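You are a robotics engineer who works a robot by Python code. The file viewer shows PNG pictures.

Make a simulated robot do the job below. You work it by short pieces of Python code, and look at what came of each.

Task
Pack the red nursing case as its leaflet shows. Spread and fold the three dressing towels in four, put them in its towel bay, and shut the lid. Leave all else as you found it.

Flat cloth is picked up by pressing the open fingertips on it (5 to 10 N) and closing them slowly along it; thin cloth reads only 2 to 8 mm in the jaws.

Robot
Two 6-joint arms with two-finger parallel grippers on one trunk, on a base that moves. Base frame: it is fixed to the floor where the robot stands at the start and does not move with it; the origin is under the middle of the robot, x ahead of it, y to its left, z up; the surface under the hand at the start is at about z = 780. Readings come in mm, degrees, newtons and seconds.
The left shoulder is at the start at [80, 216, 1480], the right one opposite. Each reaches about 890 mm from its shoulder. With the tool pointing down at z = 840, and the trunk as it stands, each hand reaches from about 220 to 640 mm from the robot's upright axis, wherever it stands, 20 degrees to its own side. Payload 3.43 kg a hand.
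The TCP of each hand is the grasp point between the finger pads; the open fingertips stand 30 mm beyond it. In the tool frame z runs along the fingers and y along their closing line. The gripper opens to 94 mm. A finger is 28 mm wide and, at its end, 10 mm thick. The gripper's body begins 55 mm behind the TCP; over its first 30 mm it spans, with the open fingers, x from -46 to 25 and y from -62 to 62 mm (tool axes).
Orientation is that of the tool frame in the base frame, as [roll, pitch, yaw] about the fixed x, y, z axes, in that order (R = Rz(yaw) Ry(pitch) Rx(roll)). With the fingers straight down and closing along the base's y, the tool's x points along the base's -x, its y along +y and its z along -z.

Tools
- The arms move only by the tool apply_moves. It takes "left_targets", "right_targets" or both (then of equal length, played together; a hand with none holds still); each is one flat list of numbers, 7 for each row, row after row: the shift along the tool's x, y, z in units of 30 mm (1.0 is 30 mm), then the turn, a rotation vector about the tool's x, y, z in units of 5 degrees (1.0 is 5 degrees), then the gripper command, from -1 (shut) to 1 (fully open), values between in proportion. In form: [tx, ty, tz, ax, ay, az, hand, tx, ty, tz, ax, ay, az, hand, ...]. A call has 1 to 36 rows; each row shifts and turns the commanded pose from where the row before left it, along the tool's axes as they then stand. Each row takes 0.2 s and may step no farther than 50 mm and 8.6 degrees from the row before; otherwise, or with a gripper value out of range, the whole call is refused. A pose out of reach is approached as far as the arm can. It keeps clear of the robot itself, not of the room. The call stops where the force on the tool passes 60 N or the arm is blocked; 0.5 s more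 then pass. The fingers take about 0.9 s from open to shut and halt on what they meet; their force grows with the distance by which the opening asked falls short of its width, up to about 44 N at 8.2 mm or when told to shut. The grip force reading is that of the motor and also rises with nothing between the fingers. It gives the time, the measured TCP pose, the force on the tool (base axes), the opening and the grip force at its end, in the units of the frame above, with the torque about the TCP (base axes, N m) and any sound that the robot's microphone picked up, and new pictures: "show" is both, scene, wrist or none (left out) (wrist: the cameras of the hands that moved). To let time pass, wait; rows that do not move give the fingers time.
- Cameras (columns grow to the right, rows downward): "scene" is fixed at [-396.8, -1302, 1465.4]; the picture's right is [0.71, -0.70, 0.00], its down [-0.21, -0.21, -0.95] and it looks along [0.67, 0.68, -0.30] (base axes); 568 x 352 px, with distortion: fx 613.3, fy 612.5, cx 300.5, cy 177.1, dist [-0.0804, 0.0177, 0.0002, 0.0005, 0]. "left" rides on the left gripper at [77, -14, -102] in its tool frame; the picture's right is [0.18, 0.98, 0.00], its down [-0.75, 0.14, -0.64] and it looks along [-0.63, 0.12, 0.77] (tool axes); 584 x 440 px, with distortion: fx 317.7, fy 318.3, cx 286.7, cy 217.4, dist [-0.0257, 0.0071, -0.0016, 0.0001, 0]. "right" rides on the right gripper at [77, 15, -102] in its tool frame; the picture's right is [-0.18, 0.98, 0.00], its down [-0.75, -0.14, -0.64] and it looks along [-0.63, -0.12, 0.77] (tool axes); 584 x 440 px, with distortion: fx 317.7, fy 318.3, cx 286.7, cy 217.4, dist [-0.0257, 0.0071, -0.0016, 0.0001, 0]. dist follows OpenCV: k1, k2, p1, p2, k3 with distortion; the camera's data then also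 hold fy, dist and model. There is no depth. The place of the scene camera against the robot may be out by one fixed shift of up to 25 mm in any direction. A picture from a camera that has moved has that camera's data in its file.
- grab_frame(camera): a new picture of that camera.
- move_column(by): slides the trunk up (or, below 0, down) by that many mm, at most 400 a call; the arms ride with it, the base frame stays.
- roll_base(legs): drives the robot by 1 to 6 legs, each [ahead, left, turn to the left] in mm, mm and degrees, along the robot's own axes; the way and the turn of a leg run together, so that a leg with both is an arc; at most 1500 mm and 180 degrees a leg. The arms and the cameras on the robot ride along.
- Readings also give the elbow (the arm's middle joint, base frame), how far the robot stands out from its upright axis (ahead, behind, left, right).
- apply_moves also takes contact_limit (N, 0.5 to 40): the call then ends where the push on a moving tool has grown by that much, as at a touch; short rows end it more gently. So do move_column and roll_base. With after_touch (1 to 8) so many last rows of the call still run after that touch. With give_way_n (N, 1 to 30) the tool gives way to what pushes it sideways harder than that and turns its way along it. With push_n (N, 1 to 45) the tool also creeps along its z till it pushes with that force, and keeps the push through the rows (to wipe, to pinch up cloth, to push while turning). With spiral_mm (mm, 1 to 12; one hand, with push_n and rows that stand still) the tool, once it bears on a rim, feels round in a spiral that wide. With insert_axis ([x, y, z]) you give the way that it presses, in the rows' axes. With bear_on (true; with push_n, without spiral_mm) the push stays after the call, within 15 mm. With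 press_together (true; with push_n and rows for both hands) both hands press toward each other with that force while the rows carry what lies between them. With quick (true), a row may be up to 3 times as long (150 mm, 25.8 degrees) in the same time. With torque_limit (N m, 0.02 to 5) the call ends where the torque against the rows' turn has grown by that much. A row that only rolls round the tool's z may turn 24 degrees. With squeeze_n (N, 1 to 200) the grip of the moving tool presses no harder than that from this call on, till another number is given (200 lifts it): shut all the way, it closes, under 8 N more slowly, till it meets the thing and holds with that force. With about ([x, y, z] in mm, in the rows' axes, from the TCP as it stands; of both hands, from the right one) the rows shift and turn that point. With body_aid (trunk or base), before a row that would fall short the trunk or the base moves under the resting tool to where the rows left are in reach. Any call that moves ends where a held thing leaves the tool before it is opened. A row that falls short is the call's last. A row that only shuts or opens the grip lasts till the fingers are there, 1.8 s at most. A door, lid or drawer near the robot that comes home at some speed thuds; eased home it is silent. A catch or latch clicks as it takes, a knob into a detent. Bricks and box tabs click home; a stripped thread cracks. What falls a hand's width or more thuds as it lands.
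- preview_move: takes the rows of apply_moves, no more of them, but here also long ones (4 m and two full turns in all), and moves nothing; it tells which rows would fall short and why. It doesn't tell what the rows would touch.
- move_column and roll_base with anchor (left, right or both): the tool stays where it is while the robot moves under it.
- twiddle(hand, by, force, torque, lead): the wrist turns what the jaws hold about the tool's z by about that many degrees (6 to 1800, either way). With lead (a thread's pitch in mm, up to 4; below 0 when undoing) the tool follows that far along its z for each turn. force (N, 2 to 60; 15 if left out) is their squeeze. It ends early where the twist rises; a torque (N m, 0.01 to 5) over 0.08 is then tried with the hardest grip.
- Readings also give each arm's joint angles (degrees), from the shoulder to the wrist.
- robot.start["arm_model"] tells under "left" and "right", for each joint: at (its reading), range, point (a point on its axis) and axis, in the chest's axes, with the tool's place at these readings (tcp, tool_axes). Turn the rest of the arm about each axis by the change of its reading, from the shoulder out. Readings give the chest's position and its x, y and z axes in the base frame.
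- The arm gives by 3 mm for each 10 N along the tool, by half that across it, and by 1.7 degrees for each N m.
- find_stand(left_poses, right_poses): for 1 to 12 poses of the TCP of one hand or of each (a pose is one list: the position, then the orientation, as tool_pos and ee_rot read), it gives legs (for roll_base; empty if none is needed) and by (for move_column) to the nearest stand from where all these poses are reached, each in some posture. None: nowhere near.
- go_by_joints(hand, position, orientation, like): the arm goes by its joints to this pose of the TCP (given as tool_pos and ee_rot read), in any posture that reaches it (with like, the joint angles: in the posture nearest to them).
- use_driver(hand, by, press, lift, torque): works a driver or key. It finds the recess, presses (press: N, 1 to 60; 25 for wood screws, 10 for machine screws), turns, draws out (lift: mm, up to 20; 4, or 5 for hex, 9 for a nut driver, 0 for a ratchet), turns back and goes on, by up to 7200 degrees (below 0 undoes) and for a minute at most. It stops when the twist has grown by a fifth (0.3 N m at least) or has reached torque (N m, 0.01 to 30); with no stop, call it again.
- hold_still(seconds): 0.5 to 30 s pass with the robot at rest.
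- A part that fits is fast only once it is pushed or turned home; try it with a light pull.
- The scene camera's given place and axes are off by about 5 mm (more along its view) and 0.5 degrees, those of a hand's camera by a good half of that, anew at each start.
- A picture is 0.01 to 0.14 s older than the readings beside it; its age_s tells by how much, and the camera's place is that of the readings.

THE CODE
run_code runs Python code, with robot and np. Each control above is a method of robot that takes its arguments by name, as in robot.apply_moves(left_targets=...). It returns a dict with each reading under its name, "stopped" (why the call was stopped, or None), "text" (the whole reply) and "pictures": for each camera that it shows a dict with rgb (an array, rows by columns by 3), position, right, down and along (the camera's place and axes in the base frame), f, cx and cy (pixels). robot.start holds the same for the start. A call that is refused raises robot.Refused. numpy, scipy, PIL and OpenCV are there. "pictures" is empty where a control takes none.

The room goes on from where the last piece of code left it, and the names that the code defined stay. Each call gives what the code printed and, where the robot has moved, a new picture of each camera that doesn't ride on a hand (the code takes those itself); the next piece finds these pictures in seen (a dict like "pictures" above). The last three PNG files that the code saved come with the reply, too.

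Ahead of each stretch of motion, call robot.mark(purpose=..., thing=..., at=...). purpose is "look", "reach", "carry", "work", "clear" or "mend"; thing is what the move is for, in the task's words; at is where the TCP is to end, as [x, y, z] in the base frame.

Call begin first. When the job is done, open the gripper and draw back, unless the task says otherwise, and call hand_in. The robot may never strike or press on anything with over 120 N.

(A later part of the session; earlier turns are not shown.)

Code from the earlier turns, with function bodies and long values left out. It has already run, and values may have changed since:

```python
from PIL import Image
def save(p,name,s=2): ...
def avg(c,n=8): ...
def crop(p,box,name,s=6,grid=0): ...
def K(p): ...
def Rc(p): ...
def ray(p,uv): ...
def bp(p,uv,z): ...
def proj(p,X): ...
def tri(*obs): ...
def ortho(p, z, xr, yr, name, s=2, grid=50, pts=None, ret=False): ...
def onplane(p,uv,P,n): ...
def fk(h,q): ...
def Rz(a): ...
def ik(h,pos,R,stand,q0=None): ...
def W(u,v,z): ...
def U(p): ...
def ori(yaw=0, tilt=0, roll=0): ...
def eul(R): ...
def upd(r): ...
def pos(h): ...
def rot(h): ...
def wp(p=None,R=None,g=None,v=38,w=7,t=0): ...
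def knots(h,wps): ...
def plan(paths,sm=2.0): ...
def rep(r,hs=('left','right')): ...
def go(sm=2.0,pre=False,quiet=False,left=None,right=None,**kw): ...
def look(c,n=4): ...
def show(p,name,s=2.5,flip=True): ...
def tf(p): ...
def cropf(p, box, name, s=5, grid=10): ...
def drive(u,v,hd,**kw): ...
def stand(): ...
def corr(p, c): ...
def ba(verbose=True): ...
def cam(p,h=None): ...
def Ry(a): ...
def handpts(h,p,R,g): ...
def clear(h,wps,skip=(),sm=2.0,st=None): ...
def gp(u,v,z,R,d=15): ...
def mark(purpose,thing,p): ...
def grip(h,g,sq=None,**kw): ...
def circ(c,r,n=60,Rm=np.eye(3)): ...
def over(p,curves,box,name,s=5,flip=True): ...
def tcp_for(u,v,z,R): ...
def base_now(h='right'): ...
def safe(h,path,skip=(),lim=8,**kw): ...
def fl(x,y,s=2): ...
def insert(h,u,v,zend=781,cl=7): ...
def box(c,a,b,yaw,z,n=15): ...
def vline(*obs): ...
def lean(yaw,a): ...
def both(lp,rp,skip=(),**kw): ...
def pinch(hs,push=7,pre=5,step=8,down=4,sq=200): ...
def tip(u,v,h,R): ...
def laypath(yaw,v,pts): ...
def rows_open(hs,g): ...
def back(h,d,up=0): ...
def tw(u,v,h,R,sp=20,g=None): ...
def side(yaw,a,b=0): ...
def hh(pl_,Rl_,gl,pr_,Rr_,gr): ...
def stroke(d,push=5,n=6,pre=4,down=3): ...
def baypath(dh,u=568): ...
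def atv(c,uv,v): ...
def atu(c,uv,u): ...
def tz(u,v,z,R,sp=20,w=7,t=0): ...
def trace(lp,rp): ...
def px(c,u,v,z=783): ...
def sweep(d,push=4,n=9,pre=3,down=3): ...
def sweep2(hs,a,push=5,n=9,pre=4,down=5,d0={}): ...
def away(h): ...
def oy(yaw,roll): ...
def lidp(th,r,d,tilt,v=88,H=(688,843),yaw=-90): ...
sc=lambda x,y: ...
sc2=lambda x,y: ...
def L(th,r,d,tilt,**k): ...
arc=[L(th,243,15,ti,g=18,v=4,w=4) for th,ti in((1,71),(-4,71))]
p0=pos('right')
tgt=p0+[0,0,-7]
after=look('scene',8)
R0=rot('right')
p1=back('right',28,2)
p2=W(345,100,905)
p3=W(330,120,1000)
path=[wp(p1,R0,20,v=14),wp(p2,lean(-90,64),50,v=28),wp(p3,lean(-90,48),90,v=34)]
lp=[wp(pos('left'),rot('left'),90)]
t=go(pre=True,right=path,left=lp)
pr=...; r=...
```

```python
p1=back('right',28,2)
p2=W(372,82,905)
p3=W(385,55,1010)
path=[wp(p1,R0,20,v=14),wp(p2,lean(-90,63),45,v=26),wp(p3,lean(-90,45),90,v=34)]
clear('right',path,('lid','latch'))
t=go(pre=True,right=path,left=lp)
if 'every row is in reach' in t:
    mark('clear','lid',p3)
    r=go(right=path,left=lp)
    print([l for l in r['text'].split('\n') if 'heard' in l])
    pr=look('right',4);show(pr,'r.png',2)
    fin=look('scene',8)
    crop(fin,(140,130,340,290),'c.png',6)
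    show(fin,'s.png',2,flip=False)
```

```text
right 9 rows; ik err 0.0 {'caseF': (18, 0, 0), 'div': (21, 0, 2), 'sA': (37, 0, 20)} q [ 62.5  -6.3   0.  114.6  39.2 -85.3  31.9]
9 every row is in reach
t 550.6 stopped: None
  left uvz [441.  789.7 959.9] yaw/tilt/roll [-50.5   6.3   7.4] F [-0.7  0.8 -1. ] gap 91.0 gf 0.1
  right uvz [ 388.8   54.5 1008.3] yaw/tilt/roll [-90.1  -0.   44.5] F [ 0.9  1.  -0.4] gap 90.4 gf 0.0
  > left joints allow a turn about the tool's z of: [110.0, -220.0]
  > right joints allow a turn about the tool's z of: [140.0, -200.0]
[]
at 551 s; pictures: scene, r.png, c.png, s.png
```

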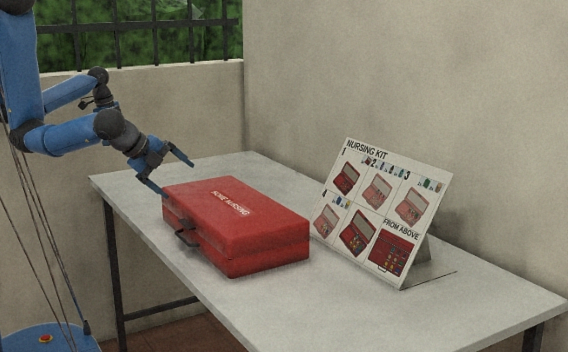

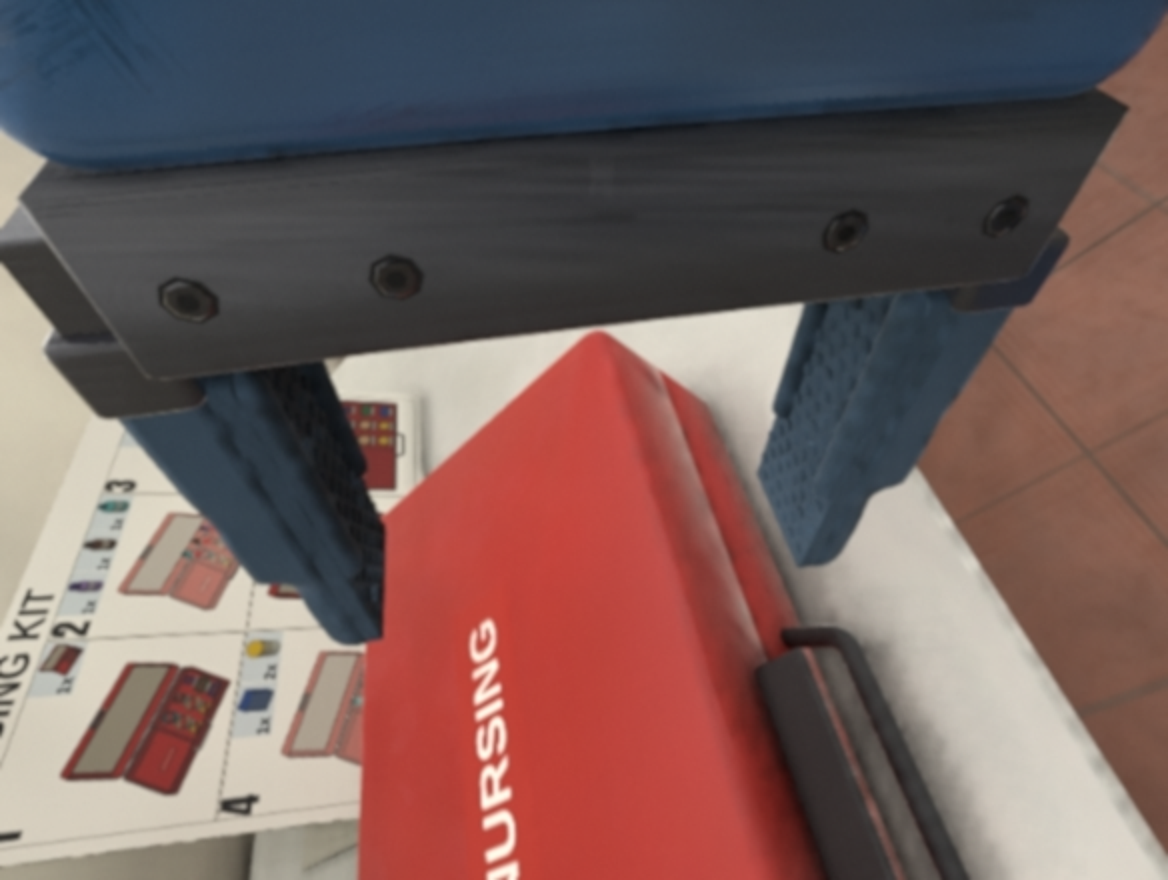

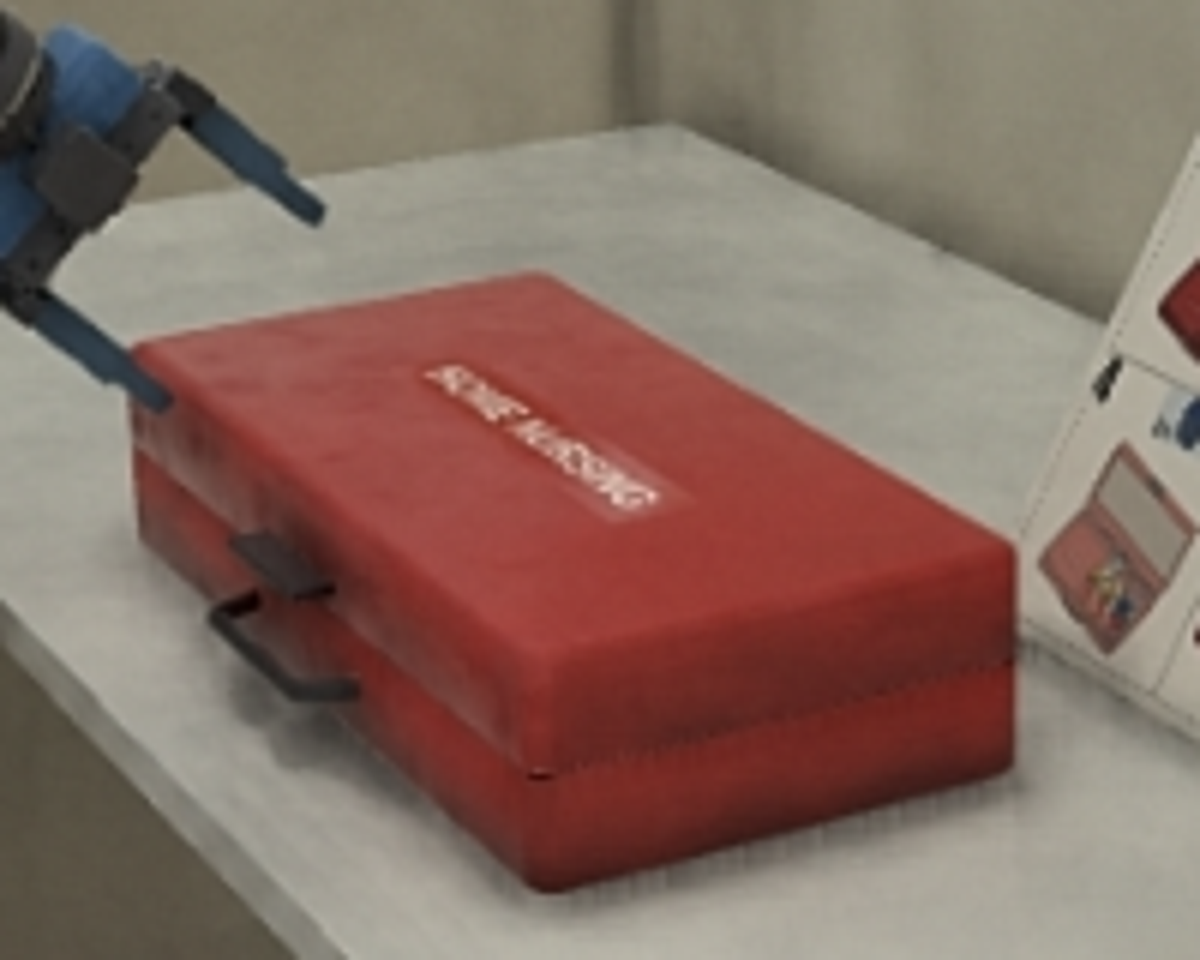

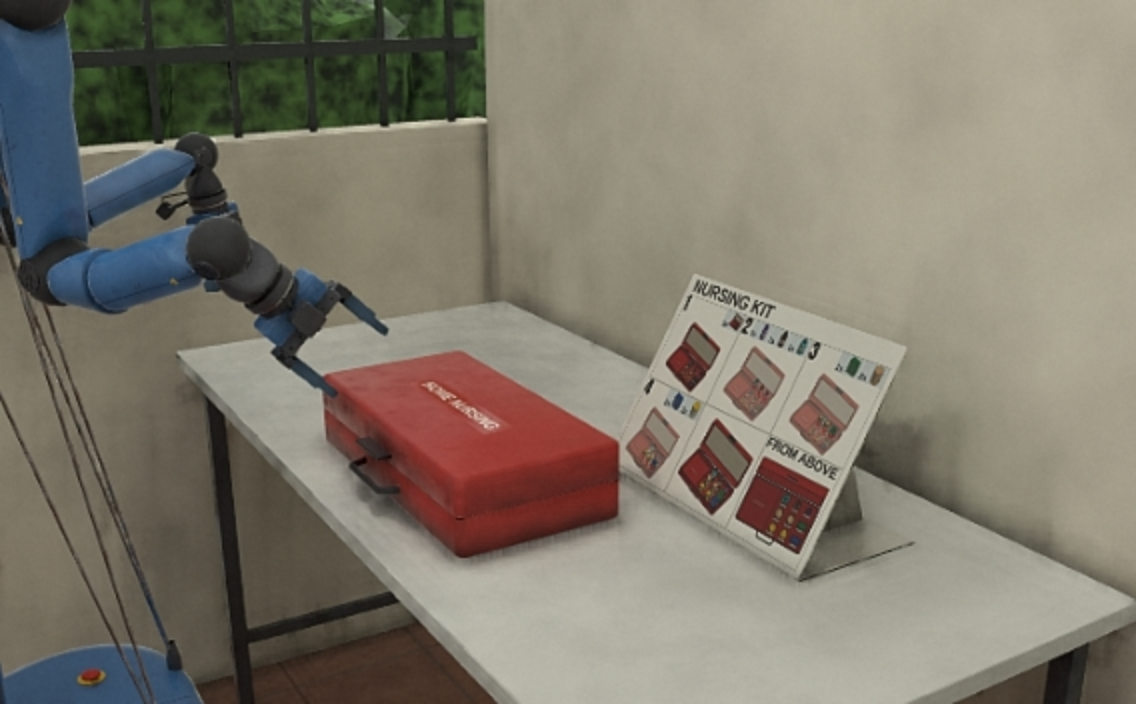

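```python
a=robot.start['pictures']['scene']['rgb'];b=fin['rgb']
im=Image.fromarray(np.vstack([a,b]));im.resize((im.width*2,im.height*2),Image.BICUBIC).save('cmp.png')
```

```text
at 551 s; pictures: cmp.png
```

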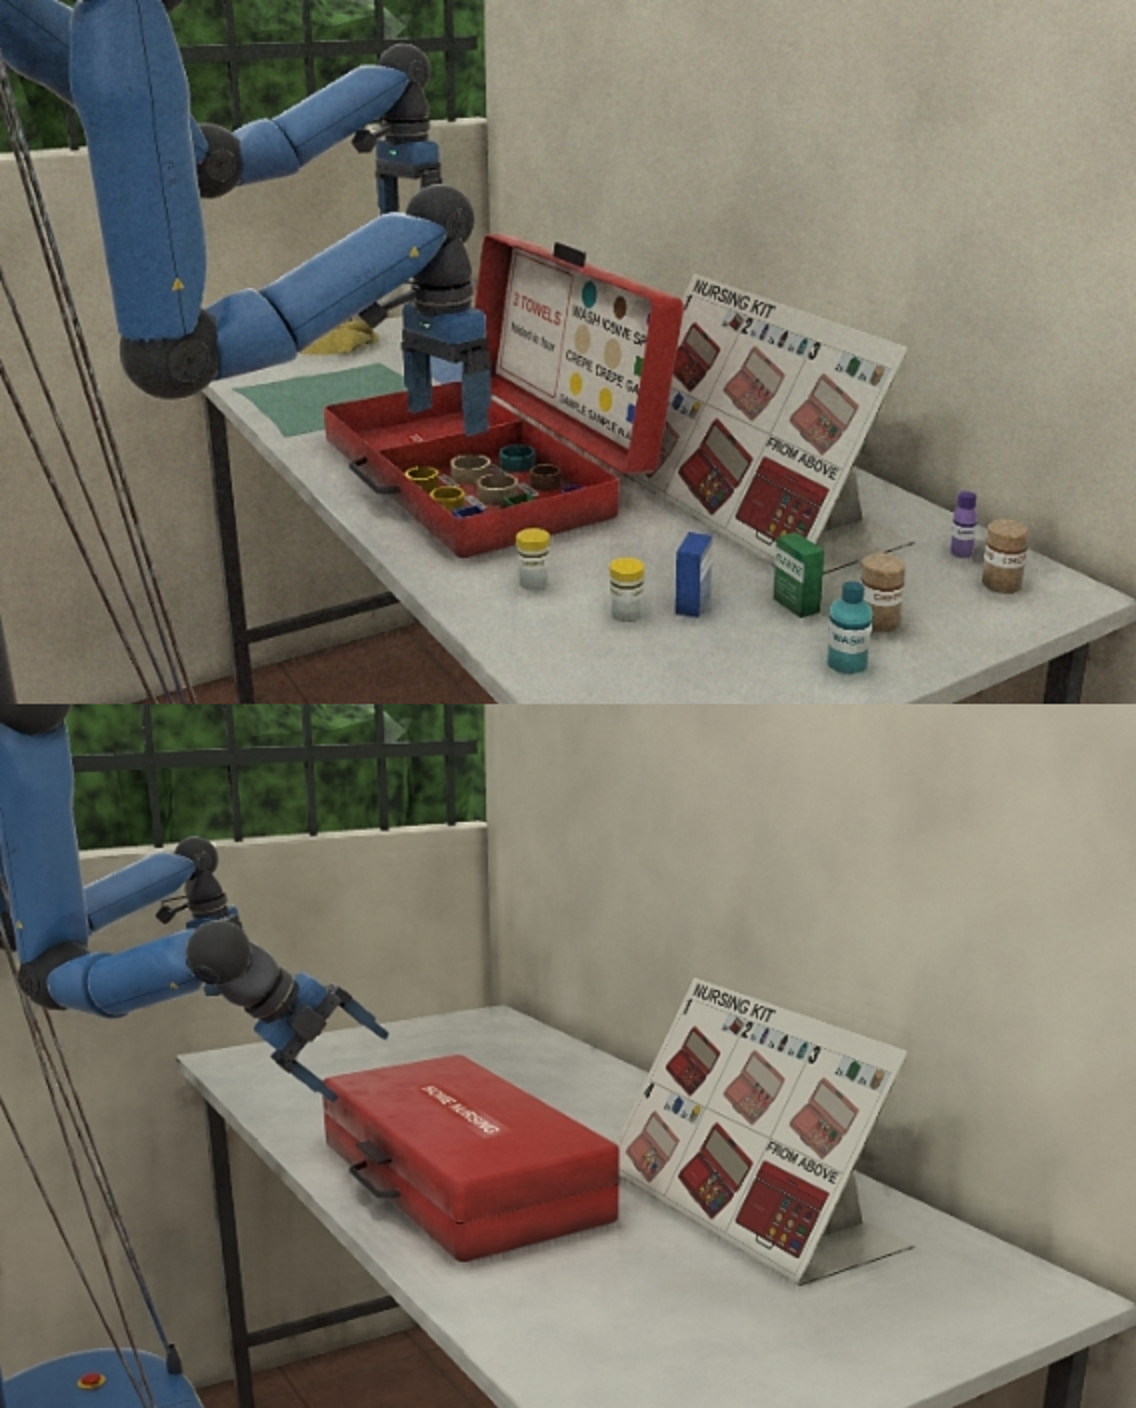

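Request:
hand_in()

```text
Handed in.
```

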